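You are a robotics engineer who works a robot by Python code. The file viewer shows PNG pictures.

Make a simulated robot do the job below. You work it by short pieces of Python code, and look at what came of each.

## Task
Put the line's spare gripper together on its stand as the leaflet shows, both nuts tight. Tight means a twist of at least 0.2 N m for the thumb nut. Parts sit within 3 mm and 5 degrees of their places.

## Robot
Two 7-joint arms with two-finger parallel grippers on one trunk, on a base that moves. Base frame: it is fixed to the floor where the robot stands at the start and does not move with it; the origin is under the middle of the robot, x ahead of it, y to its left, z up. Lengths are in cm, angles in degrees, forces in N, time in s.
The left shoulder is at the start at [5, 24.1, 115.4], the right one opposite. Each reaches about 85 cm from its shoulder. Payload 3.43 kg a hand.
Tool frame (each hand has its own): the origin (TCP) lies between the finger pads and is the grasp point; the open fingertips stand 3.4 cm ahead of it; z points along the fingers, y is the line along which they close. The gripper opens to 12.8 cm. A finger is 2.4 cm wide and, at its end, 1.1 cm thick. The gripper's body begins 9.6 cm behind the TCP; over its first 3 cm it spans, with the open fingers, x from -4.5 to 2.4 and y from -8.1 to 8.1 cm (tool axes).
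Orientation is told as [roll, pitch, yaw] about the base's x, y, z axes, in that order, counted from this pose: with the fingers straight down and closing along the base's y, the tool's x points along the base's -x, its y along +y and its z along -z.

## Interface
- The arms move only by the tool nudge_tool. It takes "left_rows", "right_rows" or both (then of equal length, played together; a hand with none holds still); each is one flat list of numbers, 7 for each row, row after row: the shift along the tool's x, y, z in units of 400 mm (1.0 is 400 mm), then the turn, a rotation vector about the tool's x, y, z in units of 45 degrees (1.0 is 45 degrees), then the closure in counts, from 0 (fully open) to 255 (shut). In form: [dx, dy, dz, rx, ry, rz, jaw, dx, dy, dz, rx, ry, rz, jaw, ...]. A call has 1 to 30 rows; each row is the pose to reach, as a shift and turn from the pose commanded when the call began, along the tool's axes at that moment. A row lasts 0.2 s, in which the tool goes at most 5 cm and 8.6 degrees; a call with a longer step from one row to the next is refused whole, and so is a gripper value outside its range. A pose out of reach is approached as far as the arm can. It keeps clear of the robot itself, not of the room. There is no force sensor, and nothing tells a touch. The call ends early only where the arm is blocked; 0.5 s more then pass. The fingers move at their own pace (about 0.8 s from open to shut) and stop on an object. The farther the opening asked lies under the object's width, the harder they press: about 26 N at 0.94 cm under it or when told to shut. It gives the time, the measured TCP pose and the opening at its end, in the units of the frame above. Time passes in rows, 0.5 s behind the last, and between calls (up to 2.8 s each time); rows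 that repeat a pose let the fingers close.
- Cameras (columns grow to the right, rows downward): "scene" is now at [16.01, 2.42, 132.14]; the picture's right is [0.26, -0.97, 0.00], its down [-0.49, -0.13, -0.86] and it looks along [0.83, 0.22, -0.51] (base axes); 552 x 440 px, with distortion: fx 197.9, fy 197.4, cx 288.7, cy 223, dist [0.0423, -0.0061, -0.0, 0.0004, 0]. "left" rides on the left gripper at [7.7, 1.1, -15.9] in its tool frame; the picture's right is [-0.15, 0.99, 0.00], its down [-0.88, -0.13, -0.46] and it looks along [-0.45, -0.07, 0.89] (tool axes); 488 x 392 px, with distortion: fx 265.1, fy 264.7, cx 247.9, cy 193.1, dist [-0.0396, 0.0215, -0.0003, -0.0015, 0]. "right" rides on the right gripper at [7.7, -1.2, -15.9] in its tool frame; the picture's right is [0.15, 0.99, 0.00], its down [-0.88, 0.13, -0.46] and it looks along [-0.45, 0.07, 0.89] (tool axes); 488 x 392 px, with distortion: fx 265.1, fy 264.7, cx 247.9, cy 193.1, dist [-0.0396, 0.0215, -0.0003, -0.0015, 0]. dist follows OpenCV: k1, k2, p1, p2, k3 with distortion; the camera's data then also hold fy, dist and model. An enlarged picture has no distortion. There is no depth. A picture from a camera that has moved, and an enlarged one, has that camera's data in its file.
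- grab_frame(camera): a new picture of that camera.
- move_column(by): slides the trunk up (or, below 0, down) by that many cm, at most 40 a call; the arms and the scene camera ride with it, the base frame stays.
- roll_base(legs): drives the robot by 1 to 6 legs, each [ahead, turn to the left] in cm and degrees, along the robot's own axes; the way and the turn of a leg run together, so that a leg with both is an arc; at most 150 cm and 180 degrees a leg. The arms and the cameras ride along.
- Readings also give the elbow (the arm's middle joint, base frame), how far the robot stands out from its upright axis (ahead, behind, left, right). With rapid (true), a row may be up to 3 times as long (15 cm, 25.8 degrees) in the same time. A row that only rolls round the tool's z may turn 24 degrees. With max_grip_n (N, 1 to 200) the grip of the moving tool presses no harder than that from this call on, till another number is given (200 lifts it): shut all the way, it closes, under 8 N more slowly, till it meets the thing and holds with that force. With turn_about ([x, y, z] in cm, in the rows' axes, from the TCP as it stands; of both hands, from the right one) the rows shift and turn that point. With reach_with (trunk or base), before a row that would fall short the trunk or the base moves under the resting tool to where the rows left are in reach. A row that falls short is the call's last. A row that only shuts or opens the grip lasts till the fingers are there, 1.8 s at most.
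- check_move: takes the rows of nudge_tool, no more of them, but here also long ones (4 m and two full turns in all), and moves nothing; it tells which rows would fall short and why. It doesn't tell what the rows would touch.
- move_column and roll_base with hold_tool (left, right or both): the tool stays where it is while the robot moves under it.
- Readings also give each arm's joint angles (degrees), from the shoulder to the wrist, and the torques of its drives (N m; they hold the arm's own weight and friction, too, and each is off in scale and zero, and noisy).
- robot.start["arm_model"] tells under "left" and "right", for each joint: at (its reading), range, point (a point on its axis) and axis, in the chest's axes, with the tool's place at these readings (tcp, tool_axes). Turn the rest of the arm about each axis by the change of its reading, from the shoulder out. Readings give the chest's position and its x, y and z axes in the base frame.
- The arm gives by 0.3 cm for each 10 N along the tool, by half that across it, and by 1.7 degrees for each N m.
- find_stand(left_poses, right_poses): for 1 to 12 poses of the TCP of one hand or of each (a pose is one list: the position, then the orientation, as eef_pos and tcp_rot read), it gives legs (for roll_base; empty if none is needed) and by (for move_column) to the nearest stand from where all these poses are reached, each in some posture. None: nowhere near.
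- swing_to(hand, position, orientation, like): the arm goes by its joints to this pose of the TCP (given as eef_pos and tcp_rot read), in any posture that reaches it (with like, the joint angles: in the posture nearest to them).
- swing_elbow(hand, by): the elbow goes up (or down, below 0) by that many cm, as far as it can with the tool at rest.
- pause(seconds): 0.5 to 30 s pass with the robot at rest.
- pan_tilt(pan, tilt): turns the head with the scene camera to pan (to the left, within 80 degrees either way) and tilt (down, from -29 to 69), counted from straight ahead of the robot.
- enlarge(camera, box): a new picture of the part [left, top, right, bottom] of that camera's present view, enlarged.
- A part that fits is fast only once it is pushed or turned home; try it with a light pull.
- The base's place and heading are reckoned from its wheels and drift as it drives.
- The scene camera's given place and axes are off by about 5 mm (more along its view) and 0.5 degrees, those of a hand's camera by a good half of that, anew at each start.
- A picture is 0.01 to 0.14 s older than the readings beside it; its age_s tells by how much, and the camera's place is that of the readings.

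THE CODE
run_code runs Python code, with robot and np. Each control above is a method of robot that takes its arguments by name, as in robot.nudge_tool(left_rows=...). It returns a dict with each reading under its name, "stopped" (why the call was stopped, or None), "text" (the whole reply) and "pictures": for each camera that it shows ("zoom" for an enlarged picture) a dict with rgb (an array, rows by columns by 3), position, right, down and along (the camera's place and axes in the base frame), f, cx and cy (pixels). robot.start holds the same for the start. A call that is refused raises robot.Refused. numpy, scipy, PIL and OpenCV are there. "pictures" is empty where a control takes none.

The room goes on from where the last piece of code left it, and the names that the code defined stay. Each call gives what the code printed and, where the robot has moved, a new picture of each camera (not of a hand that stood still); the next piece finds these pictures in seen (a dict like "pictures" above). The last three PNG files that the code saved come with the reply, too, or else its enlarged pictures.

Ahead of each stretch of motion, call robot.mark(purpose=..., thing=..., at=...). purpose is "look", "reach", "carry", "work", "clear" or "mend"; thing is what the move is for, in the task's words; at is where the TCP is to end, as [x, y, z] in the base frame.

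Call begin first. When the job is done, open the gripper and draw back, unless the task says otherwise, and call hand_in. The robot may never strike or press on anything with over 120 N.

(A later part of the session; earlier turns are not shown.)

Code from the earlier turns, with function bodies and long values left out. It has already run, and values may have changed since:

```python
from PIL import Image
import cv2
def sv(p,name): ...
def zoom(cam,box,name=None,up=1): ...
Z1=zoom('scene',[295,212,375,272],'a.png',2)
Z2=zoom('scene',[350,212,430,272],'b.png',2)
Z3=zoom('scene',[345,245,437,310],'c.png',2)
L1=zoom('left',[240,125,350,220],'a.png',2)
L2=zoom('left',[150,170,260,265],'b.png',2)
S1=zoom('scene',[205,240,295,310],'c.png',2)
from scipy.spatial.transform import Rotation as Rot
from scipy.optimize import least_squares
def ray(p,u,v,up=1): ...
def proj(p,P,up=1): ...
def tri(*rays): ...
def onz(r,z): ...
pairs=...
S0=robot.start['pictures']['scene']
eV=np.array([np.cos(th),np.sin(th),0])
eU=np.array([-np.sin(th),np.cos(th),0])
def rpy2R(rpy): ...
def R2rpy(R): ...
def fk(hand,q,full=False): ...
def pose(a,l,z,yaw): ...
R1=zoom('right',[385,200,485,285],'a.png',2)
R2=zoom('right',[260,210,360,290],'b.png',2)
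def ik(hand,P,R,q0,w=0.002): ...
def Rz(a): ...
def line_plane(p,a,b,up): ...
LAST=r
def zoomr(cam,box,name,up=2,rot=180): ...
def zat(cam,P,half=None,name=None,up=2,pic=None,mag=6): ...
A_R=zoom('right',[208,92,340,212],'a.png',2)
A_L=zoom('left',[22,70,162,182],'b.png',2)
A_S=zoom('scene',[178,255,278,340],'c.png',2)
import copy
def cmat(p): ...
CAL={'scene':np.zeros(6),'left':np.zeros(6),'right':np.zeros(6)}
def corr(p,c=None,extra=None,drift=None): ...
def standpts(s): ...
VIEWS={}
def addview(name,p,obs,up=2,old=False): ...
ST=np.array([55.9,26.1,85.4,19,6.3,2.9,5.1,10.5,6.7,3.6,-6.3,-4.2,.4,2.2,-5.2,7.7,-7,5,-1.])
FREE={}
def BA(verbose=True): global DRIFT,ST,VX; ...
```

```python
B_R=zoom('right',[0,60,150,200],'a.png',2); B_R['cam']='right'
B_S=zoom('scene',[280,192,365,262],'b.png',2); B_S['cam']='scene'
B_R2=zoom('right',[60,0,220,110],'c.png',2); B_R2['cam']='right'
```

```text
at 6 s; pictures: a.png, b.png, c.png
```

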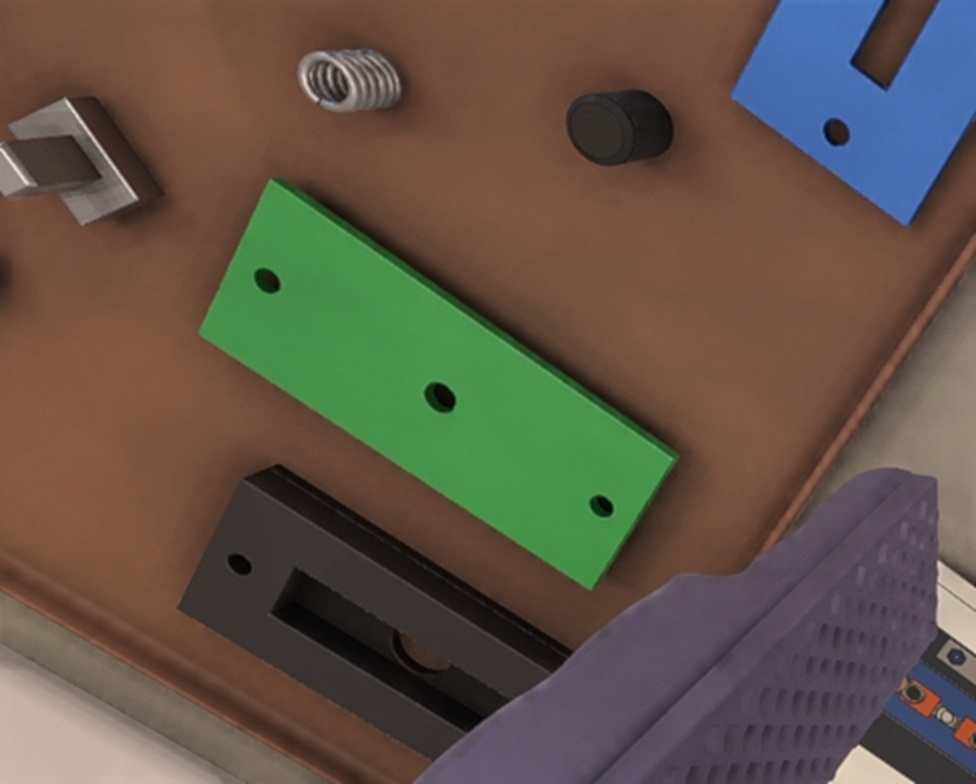

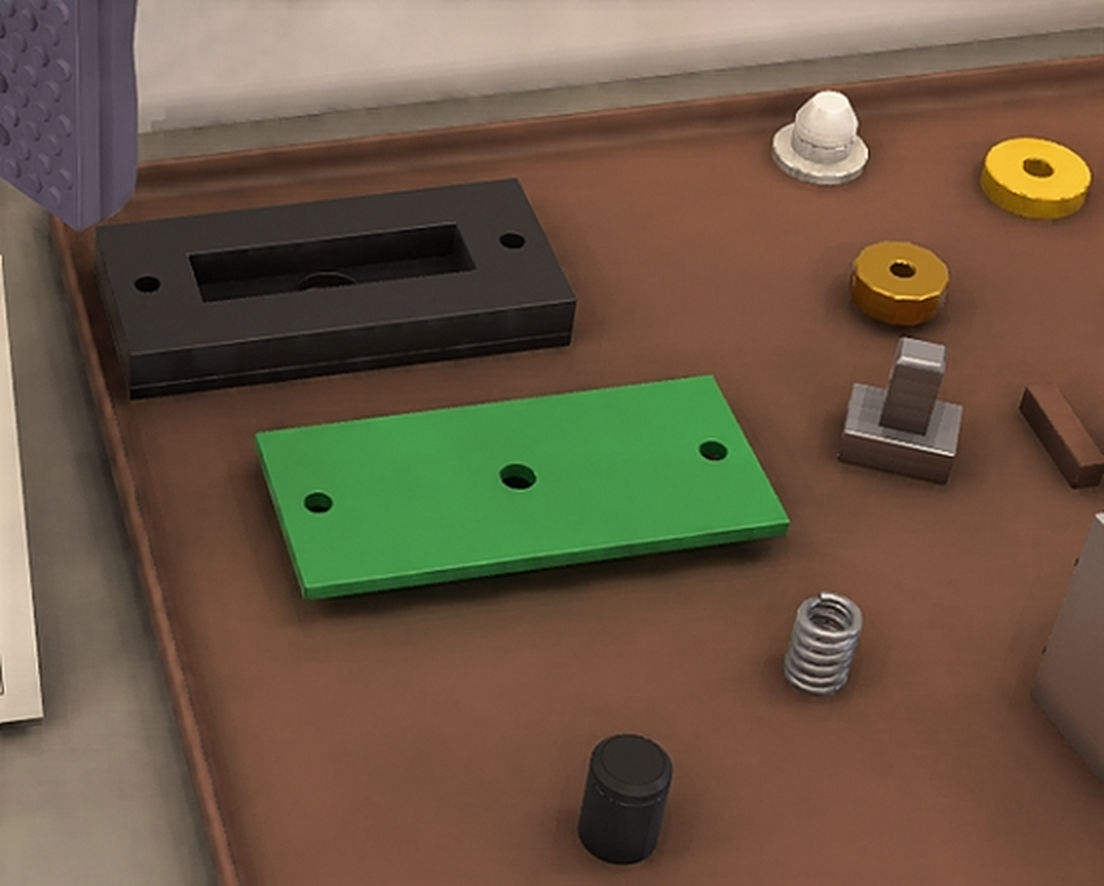

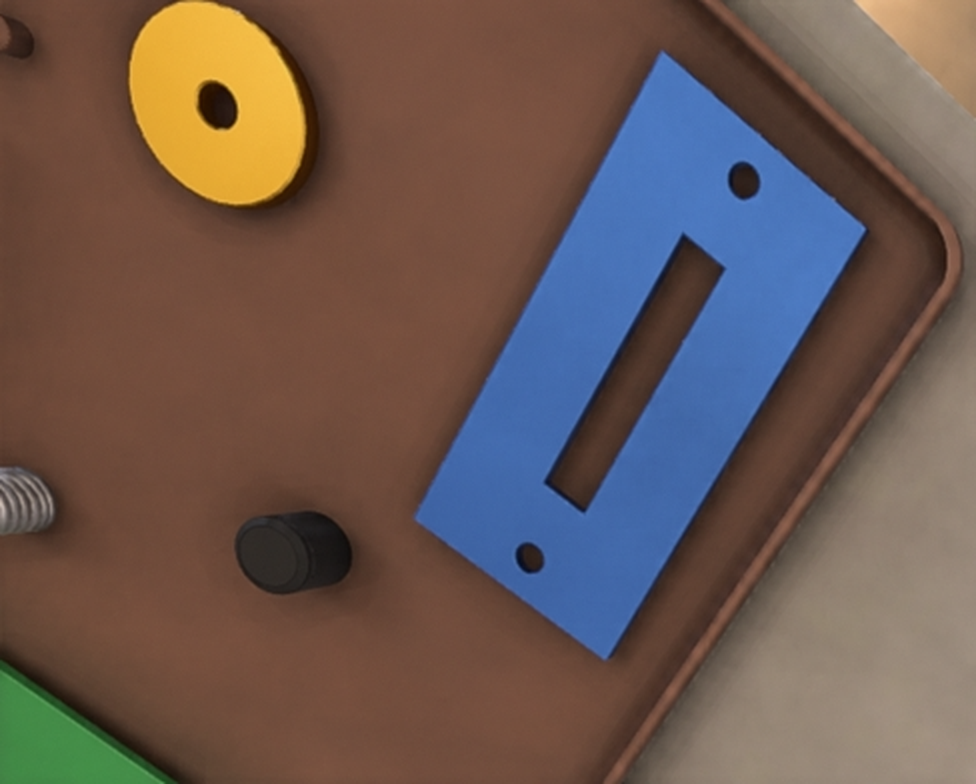

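```python
F1=zoom('right',[105,132,186,197],'a.png',2); F1['cam']='right'
F2=zoom('right',[305,160,386,225],'b.png',2); F2['cam']='right'
B_S2=zoom('scene',[335,192,427,265],'c.png',2); B_S2['cam']='scene'
print({k:v for k,v in F1.items() if k!='rgb'},{k:v for k,v in F2.items() if k!='rgb'})
```

```text
{'position': array([ 51.33,  11.23, 129.09]), 'right': array([-0.88,  0.48, -0.  ]), 'down': array([0.43, 0.78, 0.46]), 'along': array([ 0.22,  0.4 , -0.89]), 'f': 1574.7, 'cx': 856.1, 'cy': 367.4, 'age_s': 0.031, 'cam': 'right'} {'position': array([ 51.33,  11.23, 129.09]), 'right': array([-0.88,  0.48, -0.  ]), 'down': array([0.43, 0.78, 0.46]), 'along': array([ 0.22,  0.4 , -0.89]), 'f': 1566.7, 'cx': -338.2, 'cy': 199.2, 'age_s': 0.031, 'cam': 'right'}
at 6 s; pictures: a.png, b.png, c.png
```

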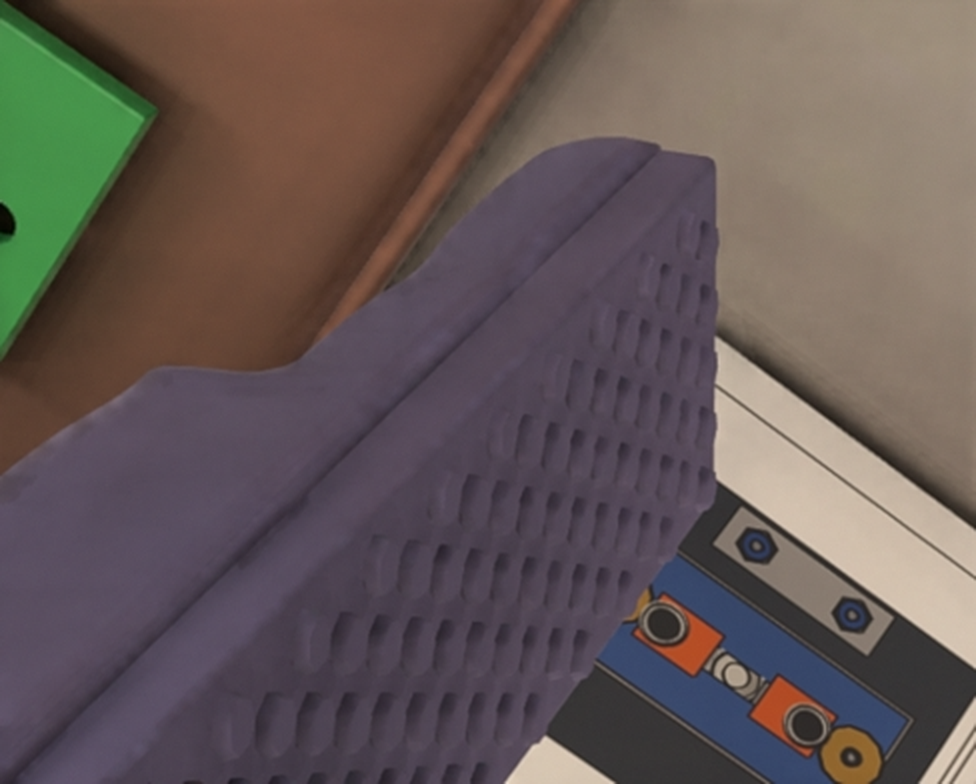

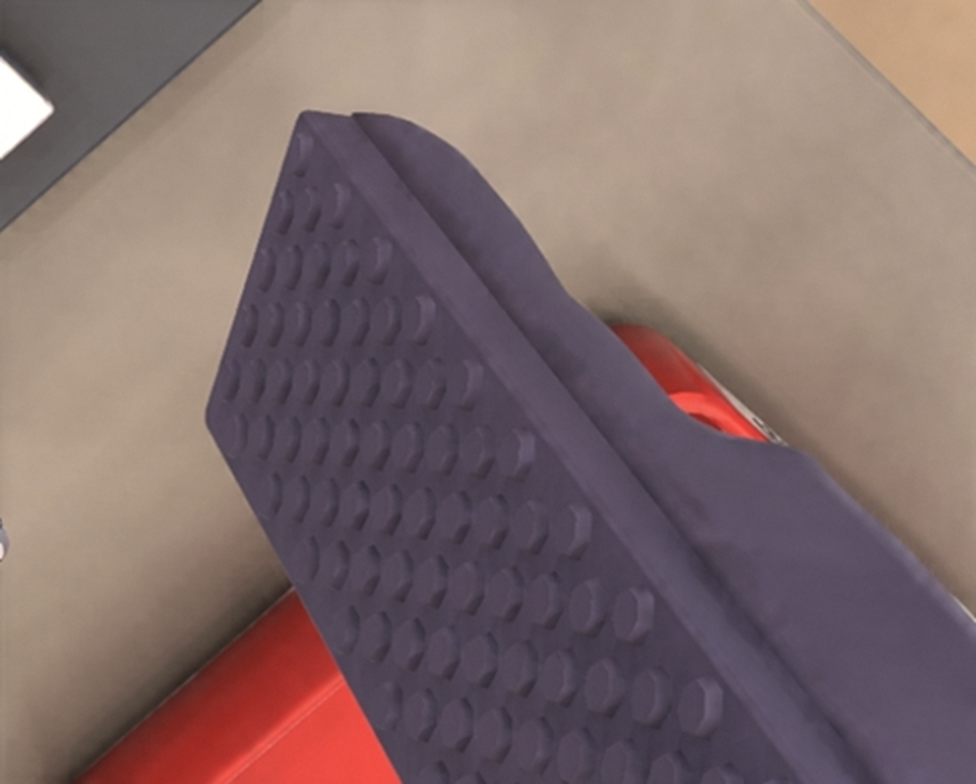

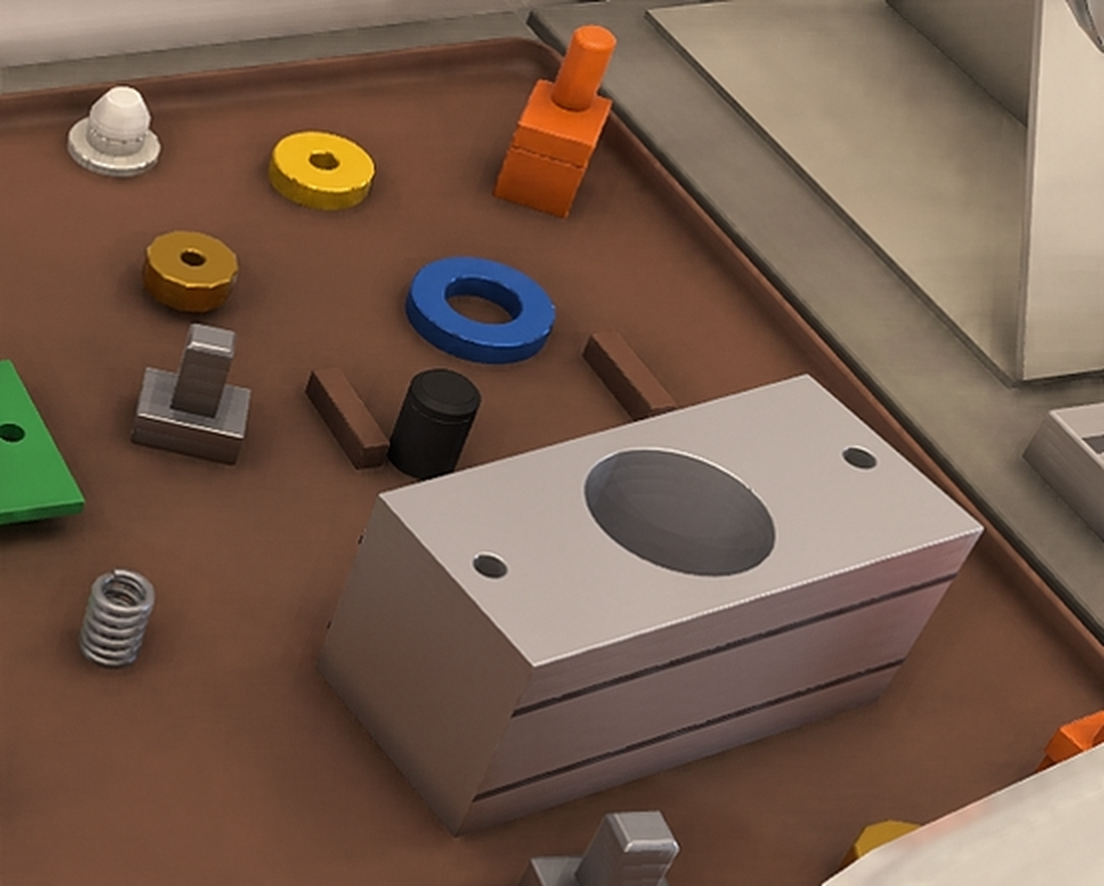

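```python
def toolpose(r,h='right'): return np.array(r[h+'_eef_pos'],float),rpy2R(r[h+'_tcp_rot'])
for r,pc in [(robot.start,robot.start['pictures']['right']),(LAST,seen['right']),(LAST,F1)]:
    P,R=toolpose(r); print(np.round(R.T@(pc['position']-P),3), Rot.from_matrix(R.T@cmat(pc)).as_euler('xyz',degrees=True))
print(LAST['right_eef_pos'],LAST['right_tcp_rot'],repr(F1['position']),F1['right'].tolist())
P,R=toolpose(LAST)
for z,uv,y in [(F1,(716,159),-6.41),(F1,(716,500),-6.41),(F2,(302,111),6.41),(F2,(204,420),6.41),(F1,(100,784),-6.41),(F1,(505,784),-6.41),(F2,(790,740),6.41),(F2,(402,784),6.41)]:
    for q in (z,corr(z)):
        o,d=ray(q,*uv,2); o=R.T@(o-P); d=R.T@d; print(o+d*(y-o[1])/d[1],end=' ')
    print()
```

```text
[  7.54  -1.15 -16.06] [-26.98   0.14  81.62]
[  7.51  -0.94 -15.94] [-27.05   0.11  81.55]
[  7.51  -0.94 -15.94] [-27.05   0.11  81.55]
[55.15, 17.79, 113.16] [-0.1, -0.1, 52.9] array([ 51.33,  11.23, 129.09]) [-0.8776, 0.4795, -0.0001]
[ 0.68 -6.41  3.93] [ 1.01 -6.41  3.63] 
[-1.75 -6.41  3.97] [-1.41 -6.41  3.7 ] 
[1.01 6.41 2.8 ] [1.22 6.41 2.99] 
[-1.26  6.41  2.83] [-1.07  6.41  3.  ] 
[ 0.75 -6.41 -4.84] [ 1.07 -6.41 -5.02] 
[-1.7  -6.41 -0.27] [-1.35 -6.41 -0.49] 
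[ 1.08  6.41 -4.62] [ 1.29  6.41 -4.52] 
[-1.27  6.41 -1.51] [-1.08  6.41 -1.39]
at 6 s; pictures: none, as the robot has not moved
```

```python
addview('B_R',B_R,{'gL':(601,505),'gM':(440,397),'gR':(267,280),'kR':(239,564),'cap1':(597,128),'bB':(836,131),'bBR':(732,96),'bBL':(906,226),'gFR':(272,181),'gBR':(199,333),'gBL':(592,590),'gFL':(675,461),'kBR':(178,608),'kFR':(246,478)})
addview('B_S',B_S,{'gL':(318,502),'gM':(517,476),'gR':(713,450),'kR':(512,240),'cap1':(631,760),'gFR':(789,522),'gBR':(712,376),'gBL':(257,434),'gFL':(304,587),'kBR':(517,178),'kFR':(577,298),'yel':(1037,166),'nut1':(902,268)})
addview('B_R2',B_R2,{'cap1':(268,553),'bB':(530,557),'bF':(744,180),'bBR':(415,517),'bBL':(607,660),'gold':(217,104),'bFR':(662,51),'bFL':(866,229)})
addview('Z1',Z1,{'gL':(245,417),'gM':(425,408),'gR':(602,398),'kR':(434,232),'cap1':(504,608),'gFR':(666,454),'gBR':(608,344),'gBL':(194,365),'gFL':(229,478),'kBR':(445,187),'kFR':(487,278),'bB':(356,775),'bBR':(458,740),'bBL':(237,759),'gold':(829,855),'yel':(925,206),'nut1':(788,272)},old=True)
addview('L2',L2,{'bB':(575,516),'bF':(349,235),'bBR':(517,581),'bBL':(678,499),'bFR':(243,254),'bFL':(416,155),'gold':(192,568),'cap1':(501,708)},old=True)
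addview('R2',R2,{'bF':(494,289),'bFR':(358,279),'bFL':(620,227)},old=True)
for k in set(k for V in VIEWS.values() for k in V['obs'])-set(standpts(ST)):
    V=[V for V in VIEWS.values() if k in V['obs']][0]; FREE[k]=onz(ray(V['p'],*V['obs'][k]),84.5)
FREE=dict(sorted(FREE.items()))
BA()
```

```text
A_R rms 0.37 worst blkFR 0.68 ex [-0.01 -0.01  0.   -0.   -0.03  0.  ]
A_L rms 0.43 worst plBL 0.99 ex [ 0.02  0.   -0.    0.04  0.03  0.07]
A_S rms 0.29 worst mid 0.56 ex [-0.01 -0.    0.    0.01 -0.01 -0.03]
S1 rms 0.56 worst blkFR 1.22 ex [ 0.    0.01  0.01 -0.03  0.01  0.02]
L1 rms 0.42 worst blkFR 1.01 ex [-0.01  0.   -0.   -0.04 -0.03 -0.07]
R1 rms 0.59 worst mid 1.77 ex [ 0.01  0.01 -0.01 -0.01  0.02  0.01]
B_R rms 0.37 worst cap1 0.75 ex [-0.   -0.    0.01 -0.   -0.02  0.02]
B_S rms 0.36 worst kFR 0.84 ex [ 0.   -0.   -0.01  0.   -0.01 -0.02]
B_R2 rms 0.38 worst cap1 0.90 ex [-0.   -0.    0.    0.02  0.01 -0.04]
Z1 rms 0.38 worst bBR 1.32 ex [-0.   -0.   -0.    0.01  0.02  0.03]
L2 rms 0.39 worst bBR 0.83 ex [-0.   -0.    0.   -0.01 -0.01  0.01]
R2 rms 0.18 worst bF 0.25 ex [ 0.01  0.    0.   -0.    0.03  0.  ]
stand [54.89 26.21 85.87 18.56  6.43  2.98  5.25 10.66  6.78  3.61 -6.22 -4.06  0.39  2.22 -5.14  7.7  -7.    5.   -1.  ] 
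 sd [0.23 0.18 0.41 0.19 0.05 0.02 0.04 0.09 0.06]
{'scene': array([-0.44,  0.53,  0.19, -0.25, -0.3 , -0.06]), 'left': array([-0.01,  0.13, -0.13, -0.19, -0.32,  0.23]), 'right': array([-0.09, -0.19, -0.11,  0.06,  0.17, -0.2 ])} 
 sd right [0.18 0.16 0.2  0.09 0.1  0.17] drift [-0.24 -0.53  0.99]
bB [66.81  6.39 84.62] [0.32 0.16 0.43]
bBL [66.66  9.35 84.52] [0.32 0.16 0.43]
bBR [68.87  4.23 84.49] [0.34 0.17 0.43]
bF [57.26  2.21 84.43] [0.25 0.15 0.43]
bFL [55.26  4.43 84.38] [0.24 0.14 0.43]
bFR [57.5  -0.74 84.38] [0.26 0.16 0.43]
cap1 [71.71  3.51 86.63] [0.36 0.18 0.42]
gBL [81.97 13.49 85.32] [0.47 0.2  0.44]
gBR [86.56  1.89 85.26] [0.51 0.22 0.45]
gFL [76.78 11.5  85.34] [0.42 0.19 0.43]
gFR [81.33 -0.09 85.31] [0.45 0.21 0.44]
gL [79.7  11.55 85.4 ] [0.44 0.19 0.44]
gM [81.65  6.69 85.34] [0.46 0.2  0.44]
gR [83.49  1.82 85.41] [0.48 0.21 0.44]
gold [67.01 -4.67 84.81] [0.33 0.19 0.43]
kBR [93.9   7.67 85.53] [0.6  0.23 0.47]
kFR [88.35  5.7  85.83] [0.53 0.22 0.45]
kR [90.9   7.59 85.62] [0.56 0.22 0.46]
nut1 [91.99 -3.19 85.38] [0.61 0.26 0.48]
yel [98.76 -7.51 84.54] [0.69 0.3  0.5 ]
at 6 s; pictures: none, as the robot has not moved
```

```python
import pickle,time
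Sn=dict(seen['scene']); Sn['cam']='scene'; S0['cam']='scene'
LEAF=[]
for a,b in [((126,268),(178,257)),((282,248),(294,251)),((272,142),(291,172)),((92,150),(175,173))]:
    P,e=tri(ray(corr(Sn),*a),ray(corr(S0,drift=DRIFT),*b)); LEAF.append(P); print('leaf',P,e,'%.1f %.1f'%(P@eV,P@eU))
for a,b in [((421,222),(412,241)),((424,125),(410,165))]:
    P,e=tri(ray(corr(Sn),*a),ray(corr(S0,drift=DRIFT),*b)); print('hose',P,e,'%.1f %.1f'%(P@eV,P@eU))
CMD=dict(P=np.array([55.16,17.78,113.17]),R=rpy2R([0,0,52.85]),yaw=52.85,jaw=0.)
LOG=[]
def w2c(w): return float(np.clip(255*(1-w/12.83),0,255))
TILT=np.zeros(2)
def yawR(yaw): return rpy2R([0,0,yaw])
def plan(wps,v=4.2,w=7.5,acc=1.1,rad=6.,vend=0.25):
    """wps: [(P,yaw)], from CMD; rounded corners, ramped speed; gives rows of (P,yaw,s)"""
    W=[np.r_[CMD['P'],CMD['yaw']]]+[np.r_[np.array(p,float),y] for p,y in wps]
    sc=np.array([1,1,1,v/w]); rads=rad if np.ndim(rad) else [rad]*len(W)
    D=[W[0]]
    for i in range(1,len(W)-1):
        a,b,c=W[i-1],W[i],W[i+1]; la=np.linalg.norm((b-a)*sc); lc=np.linalg.norm((c-b)*sc); r=rads[i-1]
        p0=b+(a-b)*min(r/la,1. if i==1 else .5); p2=b+(c-b)*min(r/lc,1. if i==len(W)-2 else .5)
        D+=list(np.linspace(D[-1],p0,40)[1:])
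        D+=[(1-t)**2*p0+2*t*(1-t)*b+t*t*p2 for t in np.linspace(0,1,40)[1:]]
    D+=list(np.linspace(D[-1],W[-1],60)[1:]); D=np.array(D)
    dd=np.diff(D,axis=0); ds=np.maximum(np.linalg.norm(dd[:,:3],axis=1),np.abs(dd[:,3])*v/w)+1e-9
    s=np.r_[0,np.cumsum(ds)]; L=s[-1]
    g=np.linspace(0,L,2000); vv=np.minimum(v,np.minimum(np.sqrt(2*acc*g+vend**2),np.sqrt(2*acc*(L-g)+vend**2)))
    t=np.r_[0,np.cumsum(np.diff(g)/(.5*(vv[1:]+vv[:-1])))]; N=max(1,int(np.ceil(t[-1])))
    sk=np.interp(np.linspace(0,t[-1],N+1)[1:],t,g)
    X=np.stack([np.interp(sk,s,D[:,j]) for j in range(4)],1)
    return X
def torows(X,jaws,Rfun=None):
    rows=[]; P0,R0_=CMD['P'],CMD['R']
    for x,j in zip(X,jaws):
        R=(Rfun or yawR)(x[3])
        rows+=list(R0_.T@(x[:3]-P0)/40)+list(np.degrees(Rot.from_matrix(R0_.T@R).as_rotvec())/45)+[float(j)]
    return [float(a) for a in rows]
def send(X,jaws,Rfun=None,quiet=False,**kw):
    global LAST
    X=np.atleast_2d(X); i=0
    while i<len(X):
        n=min(30,len(X)-i)
        while abs(X[i:i+n,3]-CMD['yaw']).max()>175 and kw.get('split',False): n-=1
        r=robot.nudge_tool(right_rows=torows(X[i:i+n],jaws[i:i+n],Rfun),**{k:v for k,v in kw.items() if k!='split'}); LAST=r
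        CMD.update(P=X[i+n-1,:3].copy(),yaw=float(X[i+n-1,3]),R=(Rfun or yawR)(X[i+n-1,3]),jaw=float(jaws[i+n-1])); i+=n
        LOG.append(dict(cmd=copy.deepcopy(CMD),r={k:v for k,v in r.items() if k!='pictures'}))
        if r['stopped']: print('STOPPED',r['stopped'],r['text']); return r
    if not quiet: rep(r)
    return r
def rep(r):
    P,R=toolpose(r); print('t',r['time'],'cmd',CMD['P'],'%.2f'%CMD['yaw'],'meas-cmd',P-CMD['P'],np.degrees(Rot.from_matrix(R@CMD['R'].T).as_rotvec()),'w',r['right_gripper_width'],'\n   q',r['right_joint angles'],'tq',r['right_joint torques'],'chest',r['chest position'],'elbow',r['right_elbow'])
def go(wps,width=None,jaw=None,jfrom=0.,jto=.7,dry=False,pk={},**kw):
    X=plan(wps,**pk); j0=CMD['jaw']; j1=jaw if jaw is not None else (w2c(width) if width is not None else j0)
    f=(np.arange(len(X))+1)/len(X); jaws=np.where(f>=jfrom,j1,j0)
    if dry: return X,jaws
    return send(X,jaws,**kw)
def handpts(x,wd=12.8):
    pts=[(a,b*(wd/2+c),z) for a in(-1.2,1.2) for b in(-1,1) for c,z in((0,3.4),(1.1,3.4),(2.2,-3),(2.2,-9))]
    pts+=[(a,b,z) for a in(-4.5,2.4) for b in(-8.1,-4,0,4,8.1) for z in(-9.6,-12.6,-16)]
    pts+=[(a,b,z) for a in(6,11) for b in(-4,2) for z in(-14,-21)]+[(6*np.cos(t),6*np.sin(t),z) for t in np.arange(0,6.28,.78) for z in(-18,-24,-29)]
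    return x[:3]+np.array(pts)@yawR(x[3]).T
def quadpts(Q,n=30):
    a=np.linspace(0,1,n)[:,None,None]; b=np.linspace(0,1,n)[None,:,None]; Q=np.array(Q)
    return ((1-a)*(1-b)*Q[0]+a*(1-b)*Q[1]+a*b*Q[2]+(1-a)*b*Q[3]).reshape(-1,3)
from scipy.spatial import cKDTree
def B(a,l,z): return a*eV+l*eU+np.array([0,0,z])
KT=cKDTree(quadpts(LEAF,60))
def clear(X,wd=12.8): return round(min(KT.query(handpts(x,wd))[0].min() for x in X),1)
X,j=go([(B(65,-16,107),85),((81.62,6.69,96.5),111.3)],width=7.2,dry=True,pk=dict(rad=12)); print(X,clear(X))
print(robot.check_move(right_rows=torows(X,j))['text'])
```

```text
leaf [58.64 57.86 83.13] [0.098, 0.098] 74.3 35.6
leaf [73.25 17.36 83.53] [0.113, 0.113] 74.9 -7.4
leaf [ 90.98  23.62 108.56] [0.166, 0.166] 93.7 -7.3
leaf [ 72.21  61.77 110.26] [0.076, 0.076] 88.4 34.9
hose [ 94.62 -27.34  82.73] [0.225, 0.225] 80.6 -56.7
hose [115.23 -23.22 108.2 ] [0.055, 0.055] 101.4 -59.5
[[ 55.66  17.27 112.9   54.24]
 [ 56.83  16.07 112.27  57.52]
 [ 58.69  14.18 111.28  62.71]
 [ 61.18  11.63 109.94  69.68]
 [ 63.99   9.25 108.36  77.05]
 [ 67.15   7.54 106.43  84.41]
 [ 70.51   6.59 104.24  91.39]
 [ 73.91   6.36 101.91  97.74]
 [ 77.1    6.49  99.67 103.36]
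 [ 79.48   6.6   98.   107.53]
 [ 80.98   6.66  96.95 110.18]
 [ 81.62   6.69  96.5  111.3 ]] 8.9
every row is in reach
at 6 s; pictures: scene
```

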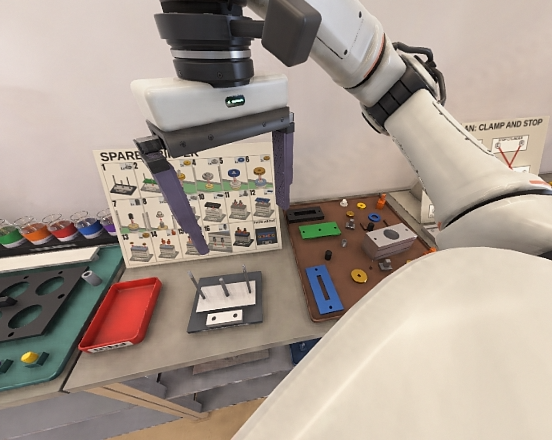

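```python
robot.mark(purpose='reach',thing='green gasket (step 2)',at=[81.6,6.7,88.3])
r=go([(B(67,-15,106),88),((81.62,6.69,94.),111.3)],width=7.2,pk=dict(rad=12))
def rview(P,name=None,mag=6,up=2,cam='right'):
    p=robot.grab_frame(camera=cam)['pictures'][cam]; p['cam']=cam
    u,v=proj(corr(p),np.array(P,float))[0]; H,W=p['rgb'].shape[:2]; w,h=W/mag/2,H/mag/2
    u=min(max(u,w),W-w); v=min(max(v,h),H-h)
    z=zoom(cam,[u-w,v-h,u+w,v+h],name,up); z['cam']=cam; z['log']=len(LOG)-1; return z
C_R=rview([81.62,6.69,85.35],'a.png',mag=2.6)
```

```text
t 8.8 cmd [81.62  6.69 94.  ] 111.30 meas-cmd [ 0.06 -0.08 -0.1 ] [0.02 0.22 0.2 ] w 7.14 
   q [91.7, 78.3, -88.3, 103.4, 91.4, -93.3, -33.5] tq [8.63, -0.14, 5.53, 0.35, -0.01, -0.07, 0.19] chest [22.38, 0.02, 115.52] elbow [73.55, -22.22, 115.7]
at 9 s; pictures: scene, right, a.png
```

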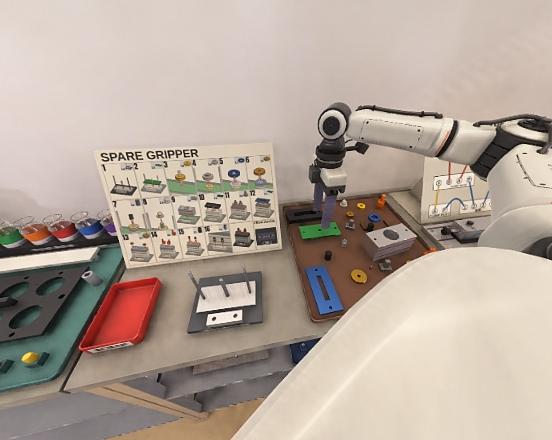

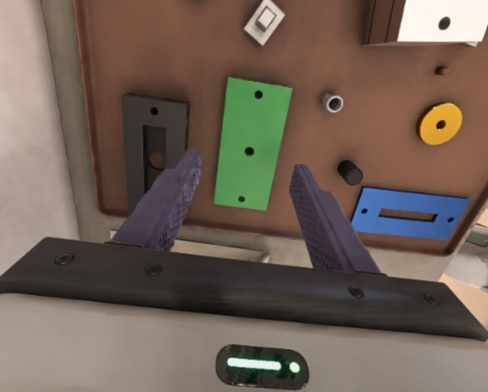

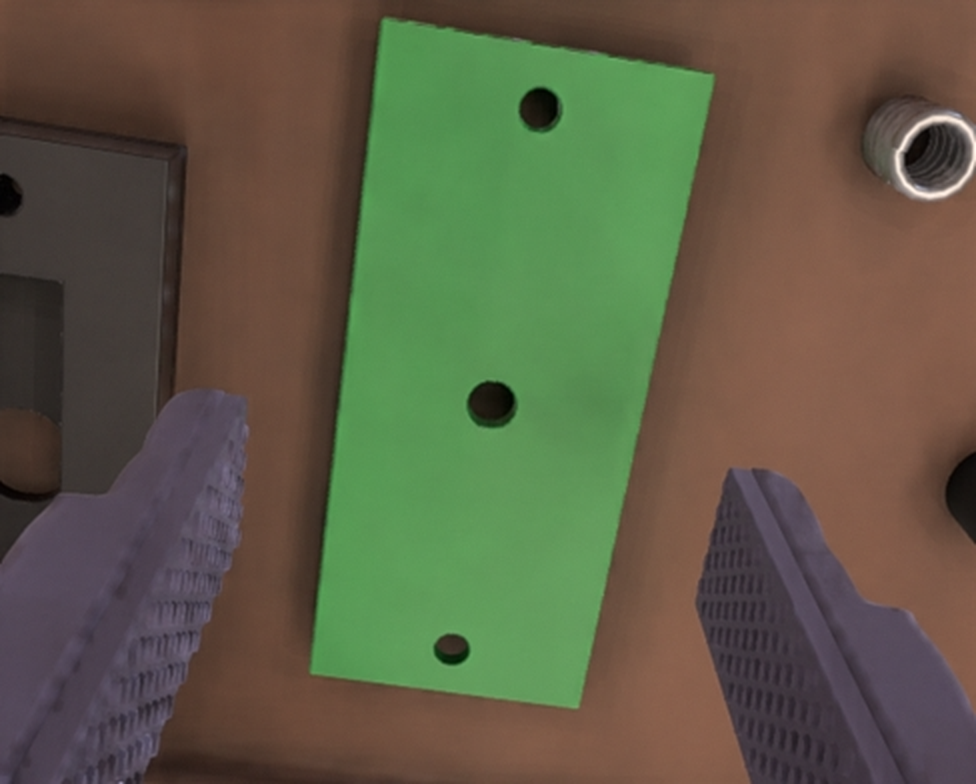

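```python
C_R2=zoom('right',[325,90,488,250],'a.png',2); C_R2['cam']='right'; C_R2['log']=len(LOG)-1
F3=zoom('right',[150,140,231,205],'b.png',2); F3['cam']='right'
F4=zoom('right',[270,155,351,220],'c.png',2); F4['cam']='right'
C_R3=zoom('right',[115,80,215,160]); C_R3['cam']='right'
C_R4=zoom('right',[205,0,295,72]); C_R4['cam']='right'
C_R5=zoom('right',[350,0,488,110]); C_R5['cam']='right'
C_S=rview([81.62,6.69,88],cam='scene')
P,R=toolpose(LAST); print(np.round(R.T@(F3['position']-P),3), Rot.from_matrix(R.T@cmat(F3)).as_euler('xyz',degrees=True))
```

```text
[  7.44  -1.16 -15.9 ] [-27.16   0.07  81.54]
at 9 s; pictures: a.png, b.png, c.png
```

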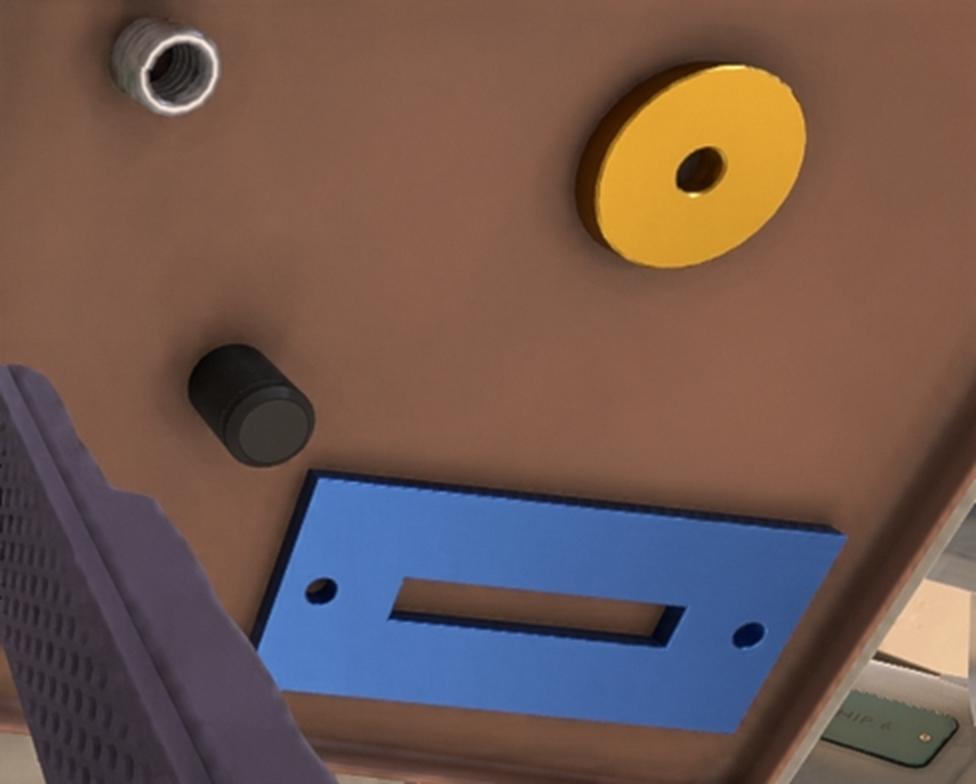

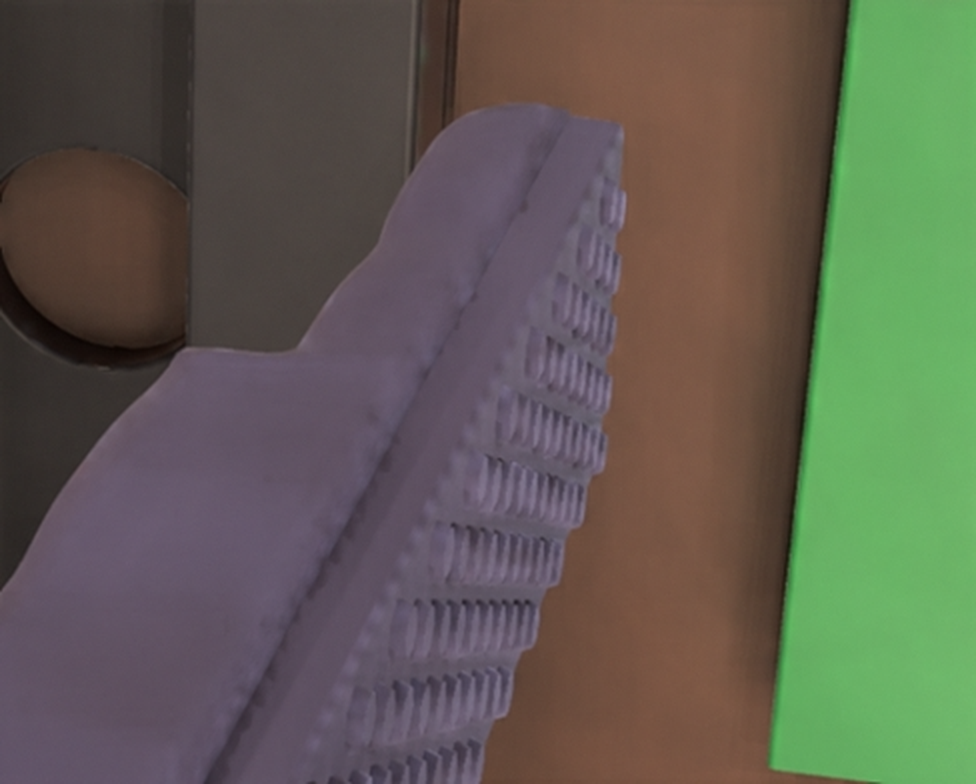

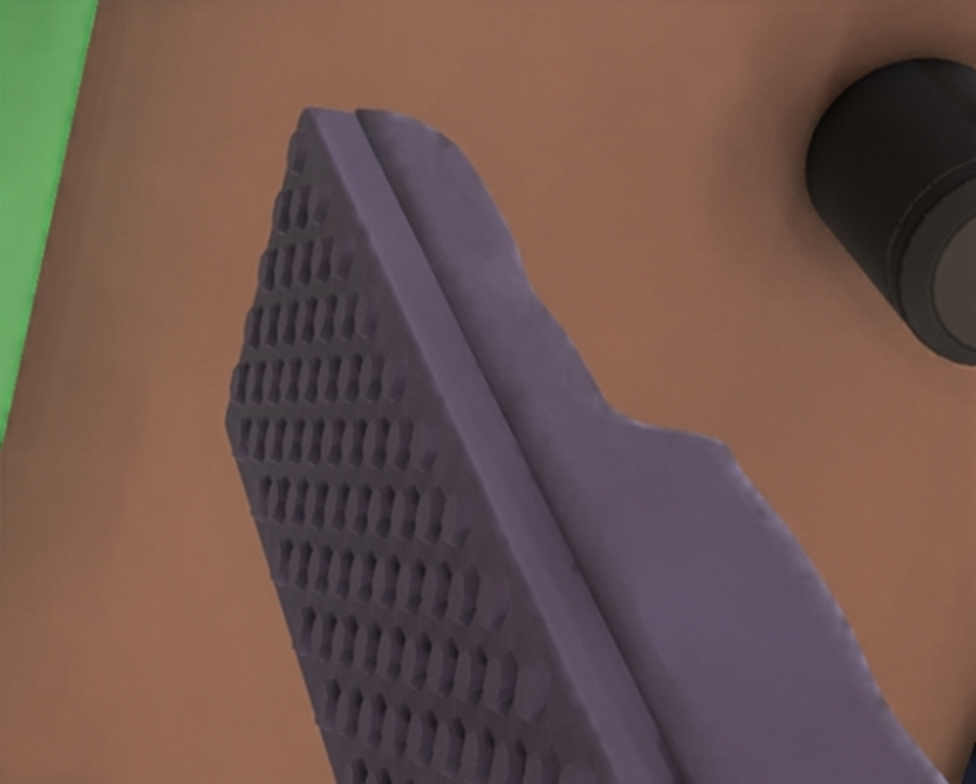

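```python
# stations: rest poses of the right hand. each: tool reading, camera reading
STN={}
def station(name,r,pic,cmd=None,old=False):
    P,R=toolpose(r); STN[name]=dict(P=P,R=R,CP=np.array(pic['position'],float),CM=cmat(pic),cmd=copy.deepcopy(cmd),old=old,d=np.zeros(6))
station('s0',robot.start,R1,old=True)
station('A',{'right_eef_pos':[55.16,17.78,113.16],'right_tcp_rot':[-.05,-.05,52.85]},A_R)
station('C',LAST,C_R,CMD)
for n,s in {'R1':'s0','R2':'s0','A_R':'A','B_R':'A','B_R2':'A'}.items(): VIEWS[n]['stn']=s
addview('C_R',C_R,{'gL':(451,649),'gM':(492,403),'gR':(540,108),'gFR':(714,74),'gBR':(383,19),'gBL':(310,673),'gFL':(579,709)}); VIEWS['C_R']['stn']='C'
addview('C_R2',C_R2,{'gold':(700,170),'cap1':(272,429),'bB':(320,590),'bF':(749,635),'bBR':(318,478),'bFR':(848,536),'bFL':(737,734)}); VIEWS['C_R2']['stn']='C'
MR0=Rot.from_euler('xyz',[-27.06,0.1,81.57],degrees=True).as_matrix(); MP0=np.array([7.6,-1.15,-15.95])
MOUNT=np.zeros(6); MREP=np.zeros(6); FPAR=np.array([0.,1.18])
def rv(a): return Rot.from_rotvec(np.radians(a)).as_matrix()
def mount(m=None):
    m=MOUNT if m is None else m; return MP0+m[:3],rv(m[3:])@MR0
def camat(p,P,R,m=None):
    mp,mr=mount(m); M=R@mr; q=dict(p); q.update(position=P+R@mp,right=M[:,0],down=M[:,1],along=M[:,2]); return q
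def intool(p,m=None): return camat(p,np.zeros(3),np.eye(3),m)
FOBS=[(F1,12.82,1,-1,(716,158),1),(F1,12.82,-1,-1,(716,503),2.5),(F2,12.82,1,1,(302,111),1),(F2,12.82,-1,1,(204,420),1.5),(F3,7.14,1,-1,(623,124),1),(F4,7.14,1,1,(305,107),1),(F4,7.14,-1,1,(225,422),1.5)]
FLINE=[(F2,12.82,-1,1,(402,784)),(F4,7.14,-1,1,(337,784))]
def BA(verbose=True):
    global ST,DRIFT,VX,MOUNT,MREP,FPAR
    names=[n for n in VIEWS if 'stn' not in VIEWS[n]]; fk_=list(FREE); sn=list(STN)
    blocks=[ST,CAL['scene'],CAL['left'],MOUNT,MREP,FPAR,DRIFT,np.zeros(6*len(names)),np.ravel([STN[k]['d'] for k in sn]),np.ravel([FREE[k] for k in fk_])]
    x0=np.concatenate(blocks); cut=np.cumsum([len(b) for b in blocks])[:-1]
    def f(x,rep=False):
        s,cs,cl,m,mrep,fp,dr,ex,sd,fr=np.split(x,cut); ex=dict(zip(names,ex.reshape(-1,6))); sd=dict(zip(sn,sd.reshape(-1,6)))
        pts=standpts(s); pts.update(zip(fk_,fr.reshape(-1,3))); out=[]; T={}
        rp,rr=mount(mrep)
        for k,S in STN.items():
            d=sd[k]; P=S['P']+d[:3]; R=rv(d[3:])@S['R']
            e=np.r_[P+R@rp-S['CP'],np.degrees(Rot.from_matrix(R@rr@S['CM'].T).as_rotvec())]
            out+=[d/[.08,.08,.08,.1,.1,.1],e/[.08,.08,.08,.1,.1,.1]]
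            if rep: print(k,'true-read',d,'true-camread',e, 'true-cmd',None if S['cmd'] is None else np.r_[P-S['cmd']['P'],np.degrees(Rot.from_matrix(R@S['cmd']['R'].T).as_rotvec())])
            if S['old']: D=Rz(dr[2]); P=D@P+[dr[0],dr[1],0]; R=D@R
            T[k]=(P,R)
        for n,V in VIEWS.items():
            if 'stn' in V: q=camat(V['p'],*T[V['stn']],m)
            else: q=corr(V['p'],cs if V['p']['cam']=='scene' else cl,ex[n],dr if V['old'] else None); out.append(ex[n]/[.08,.08,.08,.1,.1,.1])
            ks=list(V['obs']); d=proj(q,np.array([pts[k] for k in ks]))-np.array([V['obs'][k] for k in ks])
            if rep: print(n,'rms %.2f'%np.sqrt((d**2).mean()),ks[np.abs(d).max(1).argmax()],'%.2f'%np.abs(d).max(),end='; ')
            out.append(d.ravel()/0.5)
        for p,w,sx,sy,uv,sg in FOBS:
            d=(proj(intool(p,m),[sx*fp[1],sy*(w/2+fp[0]),3.4],2)[0]-uv)/2; out.append(d/sg)
            if rep: print('F',d,end=' ')
        for p,w,sx,sy,uv in FLINE:
            a,b=proj(intool(p,m),[[sx*fp[1],sy*(w/2+fp[0]),z] for z in(3.4,-3)],2); t=(b-a)/np.linalg.norm(b-a); e=np.array(uv)-a; d=(t[0]*e[1]-t[1]*e[0])/2; out.append([d/4])
            if rep: print('FL %.1f'%d,end=' ')
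        out+=[cs/.5,cl/.3,(m-mrep)/.3,dr/1.,(s-x0[:19])/50,(fp-[0.03,1.18])/.06]
        return np.concatenate(out)
    r=least_squares(f,x0,loss='soft_l1',f_scale=3); s,cs,cl,m,mrep,fp,dr,ex,sd,fr=np.split(r.x.copy(),cut)
    ST=s; CAL.update(scene=cs,left=cl); MOUNT=m; MREP=mrep; FPAR=fp; DRIFT=dr; FREE.update(zip(fk_,fr.reshape(-1,3))); VX=dict(zip(names,ex.reshape(-1,6)))
    for k,d in zip(sn,sd.reshape(-1,6)): STN[k]['d']=d
    SD=np.split(np.sqrt(np.diag(np.linalg.inv(r.jac.T@r.jac))),cut)
    if verbose:
        f(r.x,True); print('\nstand',s,'\n sd',SD[0][:9]); print('scene',cs,'left',cl,'\nmount',m,'sd',SD[3],'\nmrep',mrep,'fpar',fp,SD[5],'drift',dr)
        for i,k in enumerate(fk_): print(k,FREE[k],SD[9][3*i:][:3],end=' | ' if i%3<2 else '\n')
def stpose(k): S=STN[k]; return S['P']+S['d'][:3],rv(S['d'][3:])@S['R']
BA()
```

```text
s0 true-read [ 0.01 -0.01  0.1   0.04  0.05 -0.06] true-camread [ 0.03  0.04  0.01  0.   -0.05  0.03] true-cmd None
A true-read [-0.06  0.06 -0.03  0.02 -0.04  0.03] true-camread [ 0.07 -0.06 -0.01  0.01 -0.    0.  ] true-cmd None
C true-read [ 0.    0.06 -0.06  0.01  0.01 -0.02] true-camread [-0.02 -0.06  0.01 -0.07 -0.03 -0.01] true-cmd [ 0.06 -0.02 -0.16  0.03  0.23  0.18]
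A_R rms 0.38 blkFR 0.68; A_L rms 0.41 plBL 0.96; A_S rms 0.29 plBL 0.55; S1 rms 0.55 blkFR 1.25; L1 rms 0.40 blkBL 0.98; R1 rms 0.59 mid 1.93; B_R rms 0.45 cap1 1.00; B_S rms 0.35 kFR 0.85; B_R2 rms 0.47 cap1 1.01; Z1 rms 0.40 bBR 1.41; L2 rms 0.48 bBR 0.99; R2 rms 0.19 bFR 0.30; C_R rms 0.28 gFR 0.43; C_R2 rms 0.40 bFL 1.11; F [-0.36  0.26] F [-1.88 -2.78] F [ 0.01 -0.51] F [ 0.28 -0.24] F [0.69 0.24] F [-0.41 -0.18] F [0.12 1.41] FL 1.2 FL 0.5 
stand [54.81 26.02 86.16 18.54  6.4   2.97  5.23 10.62  6.75  3.6  -6.2  -4.04  0.4   2.21 -5.12  7.7  -7.    5.   -1.  ] 
 sd [0.06 0.07 0.13 0.09 0.02 0.01 0.01 0.04 0.03]
scene [-0.33  0.52  0.05 -0.22 -0.29 -0.03] left [-0.22  0.12 -0.21 -0.15 -0.31  0.22] 
mount [ 0.26 -0.   -0.13  0.    0.08 -0.23] sd [0.05 0.03 0.07 0.08 0.1  0.06] 
mrep [-0.07  0.06 -0.02  0.02 -0.02 -0.03] fpar [0.09 1.17] [0.02 0.01] drift [-0.1  -0.53  1.  ]
bB [66.76  6.25 84.76] [0.05 0.05 0.11] | bBL [66.57  9.2  84.73] [0.06 0.05 0.12] | bBR [68.75  4.1  84.73] [0.05 0.05 0.11]
bF [57.17  2.13 84.78] [0.06 0.06 0.11] | bFL [55.14  4.32 84.8 ] [0.06 0.06 0.11] | bFR [57.38 -0.8  84.77] [0.06 0.06 0.11]
cap1 [71.65  3.37 86.78] [0.05 0.05 0.1 ] | gBL [81.82 13.33 85.57] [0.06 0.06 0.11] | gBR [86.33  1.76 85.56] [0.07 0.06 0.11]
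gFL [76.61 11.32 85.61] [0.06 0.06 0.11] | gFR [81.16 -0.24 85.55] [0.06 0.06 0.11] | gL [79.6  11.39 85.6 ] [0.06 0.06 0.11]
gM [81.5   6.53 85.58] [0.06 0.06 0.11] | gR [83.4   1.66 85.59] [0.06 0.06 0.11] | gold [66.94 -4.79 84.96] [0.06 0.06 0.11]
kBR [93.72  7.5  85.77] [0.16 0.07 0.16] | kFR [88.2   5.54 86.06] [0.13 0.06 0.14] | kR [90.73  7.43 85.86] [0.14 0.07 0.15]
nut1 [91.86 -3.33 85.58] [0.28 0.08 0.22] | yel [98.62 -7.66 84.73] [0.35 0.1  0.24] |
at 9 s; pictures: none, as the robot has not moved
```

```python
SLOW=dict(v=2.2,acc=.7,vend=.15)
r=go([((81.44,6.55,88.62),111.15)],pk=SLOW)
D_R=rview([81.5,6.53,85.58],'a.png',mag=2.0)
D_S=rview([81.5,6.53,86],'b.png',cam='scene')
station('D',LAST,D_R,CMD)
def overlay(p,pts,name,up=2,lines=[],rad=4):
    im=np.array(Image.fromarray(p['rgb']).resize((p['rgb'].shape[1]*up,p['rgb'].shape[0]*up),Image.LANCZOS))
    for P in pts:
        u,v=proj(p,P,up)[0]; cv2.drawMarker(im,(int(round(u)),int(round(v))),(255,0,0),cv2.MARKER_CROSS,2*rad+1,1)
    for Ln in lines:
        cv2.polylines(im,[np.round(proj(p,Ln,up)*16).astype(np.int32)],False,(255,0,0),1,cv2.LINE_AA,4)
    Image.fromarray(im).save(name)
q=camat(D_R,*stpose('D')); print({k:proj(q,FREE[k],2)[0] for k in ['gL','gM','gR','gFR','gBR','gBL','gFL']})
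```

```text
t 10.4 cmd [81.44  6.55 88.62] 111.15 meas-cmd [-0.05  0.06  0.09] [-0.04  0.09  0.25] w 7.14 
   q [85.5, 78.4, -90.8, 103.7, 88.1, -85.3, -33.2] tq [8.52, 1.12, 5.51, 0.51, 0.06, 0.03, 0.09] chest [22.38, 0.01, 115.52] elbow [73.4, -22.24, 114.8]
{'gL': array([448.  , 604.85]), 'gM': array([483.46, 386.52]), 'gR': array([527.68, 113.14]), 'gFR': array([694.48,  80.89]), 'gBR': array([376.33,  27.33]), 'gBL': array([318.74, 625.48]), 'gFL': array([564.88, 657.74])}
at 10 s; pictures: scene, right, a.png, b.png
```

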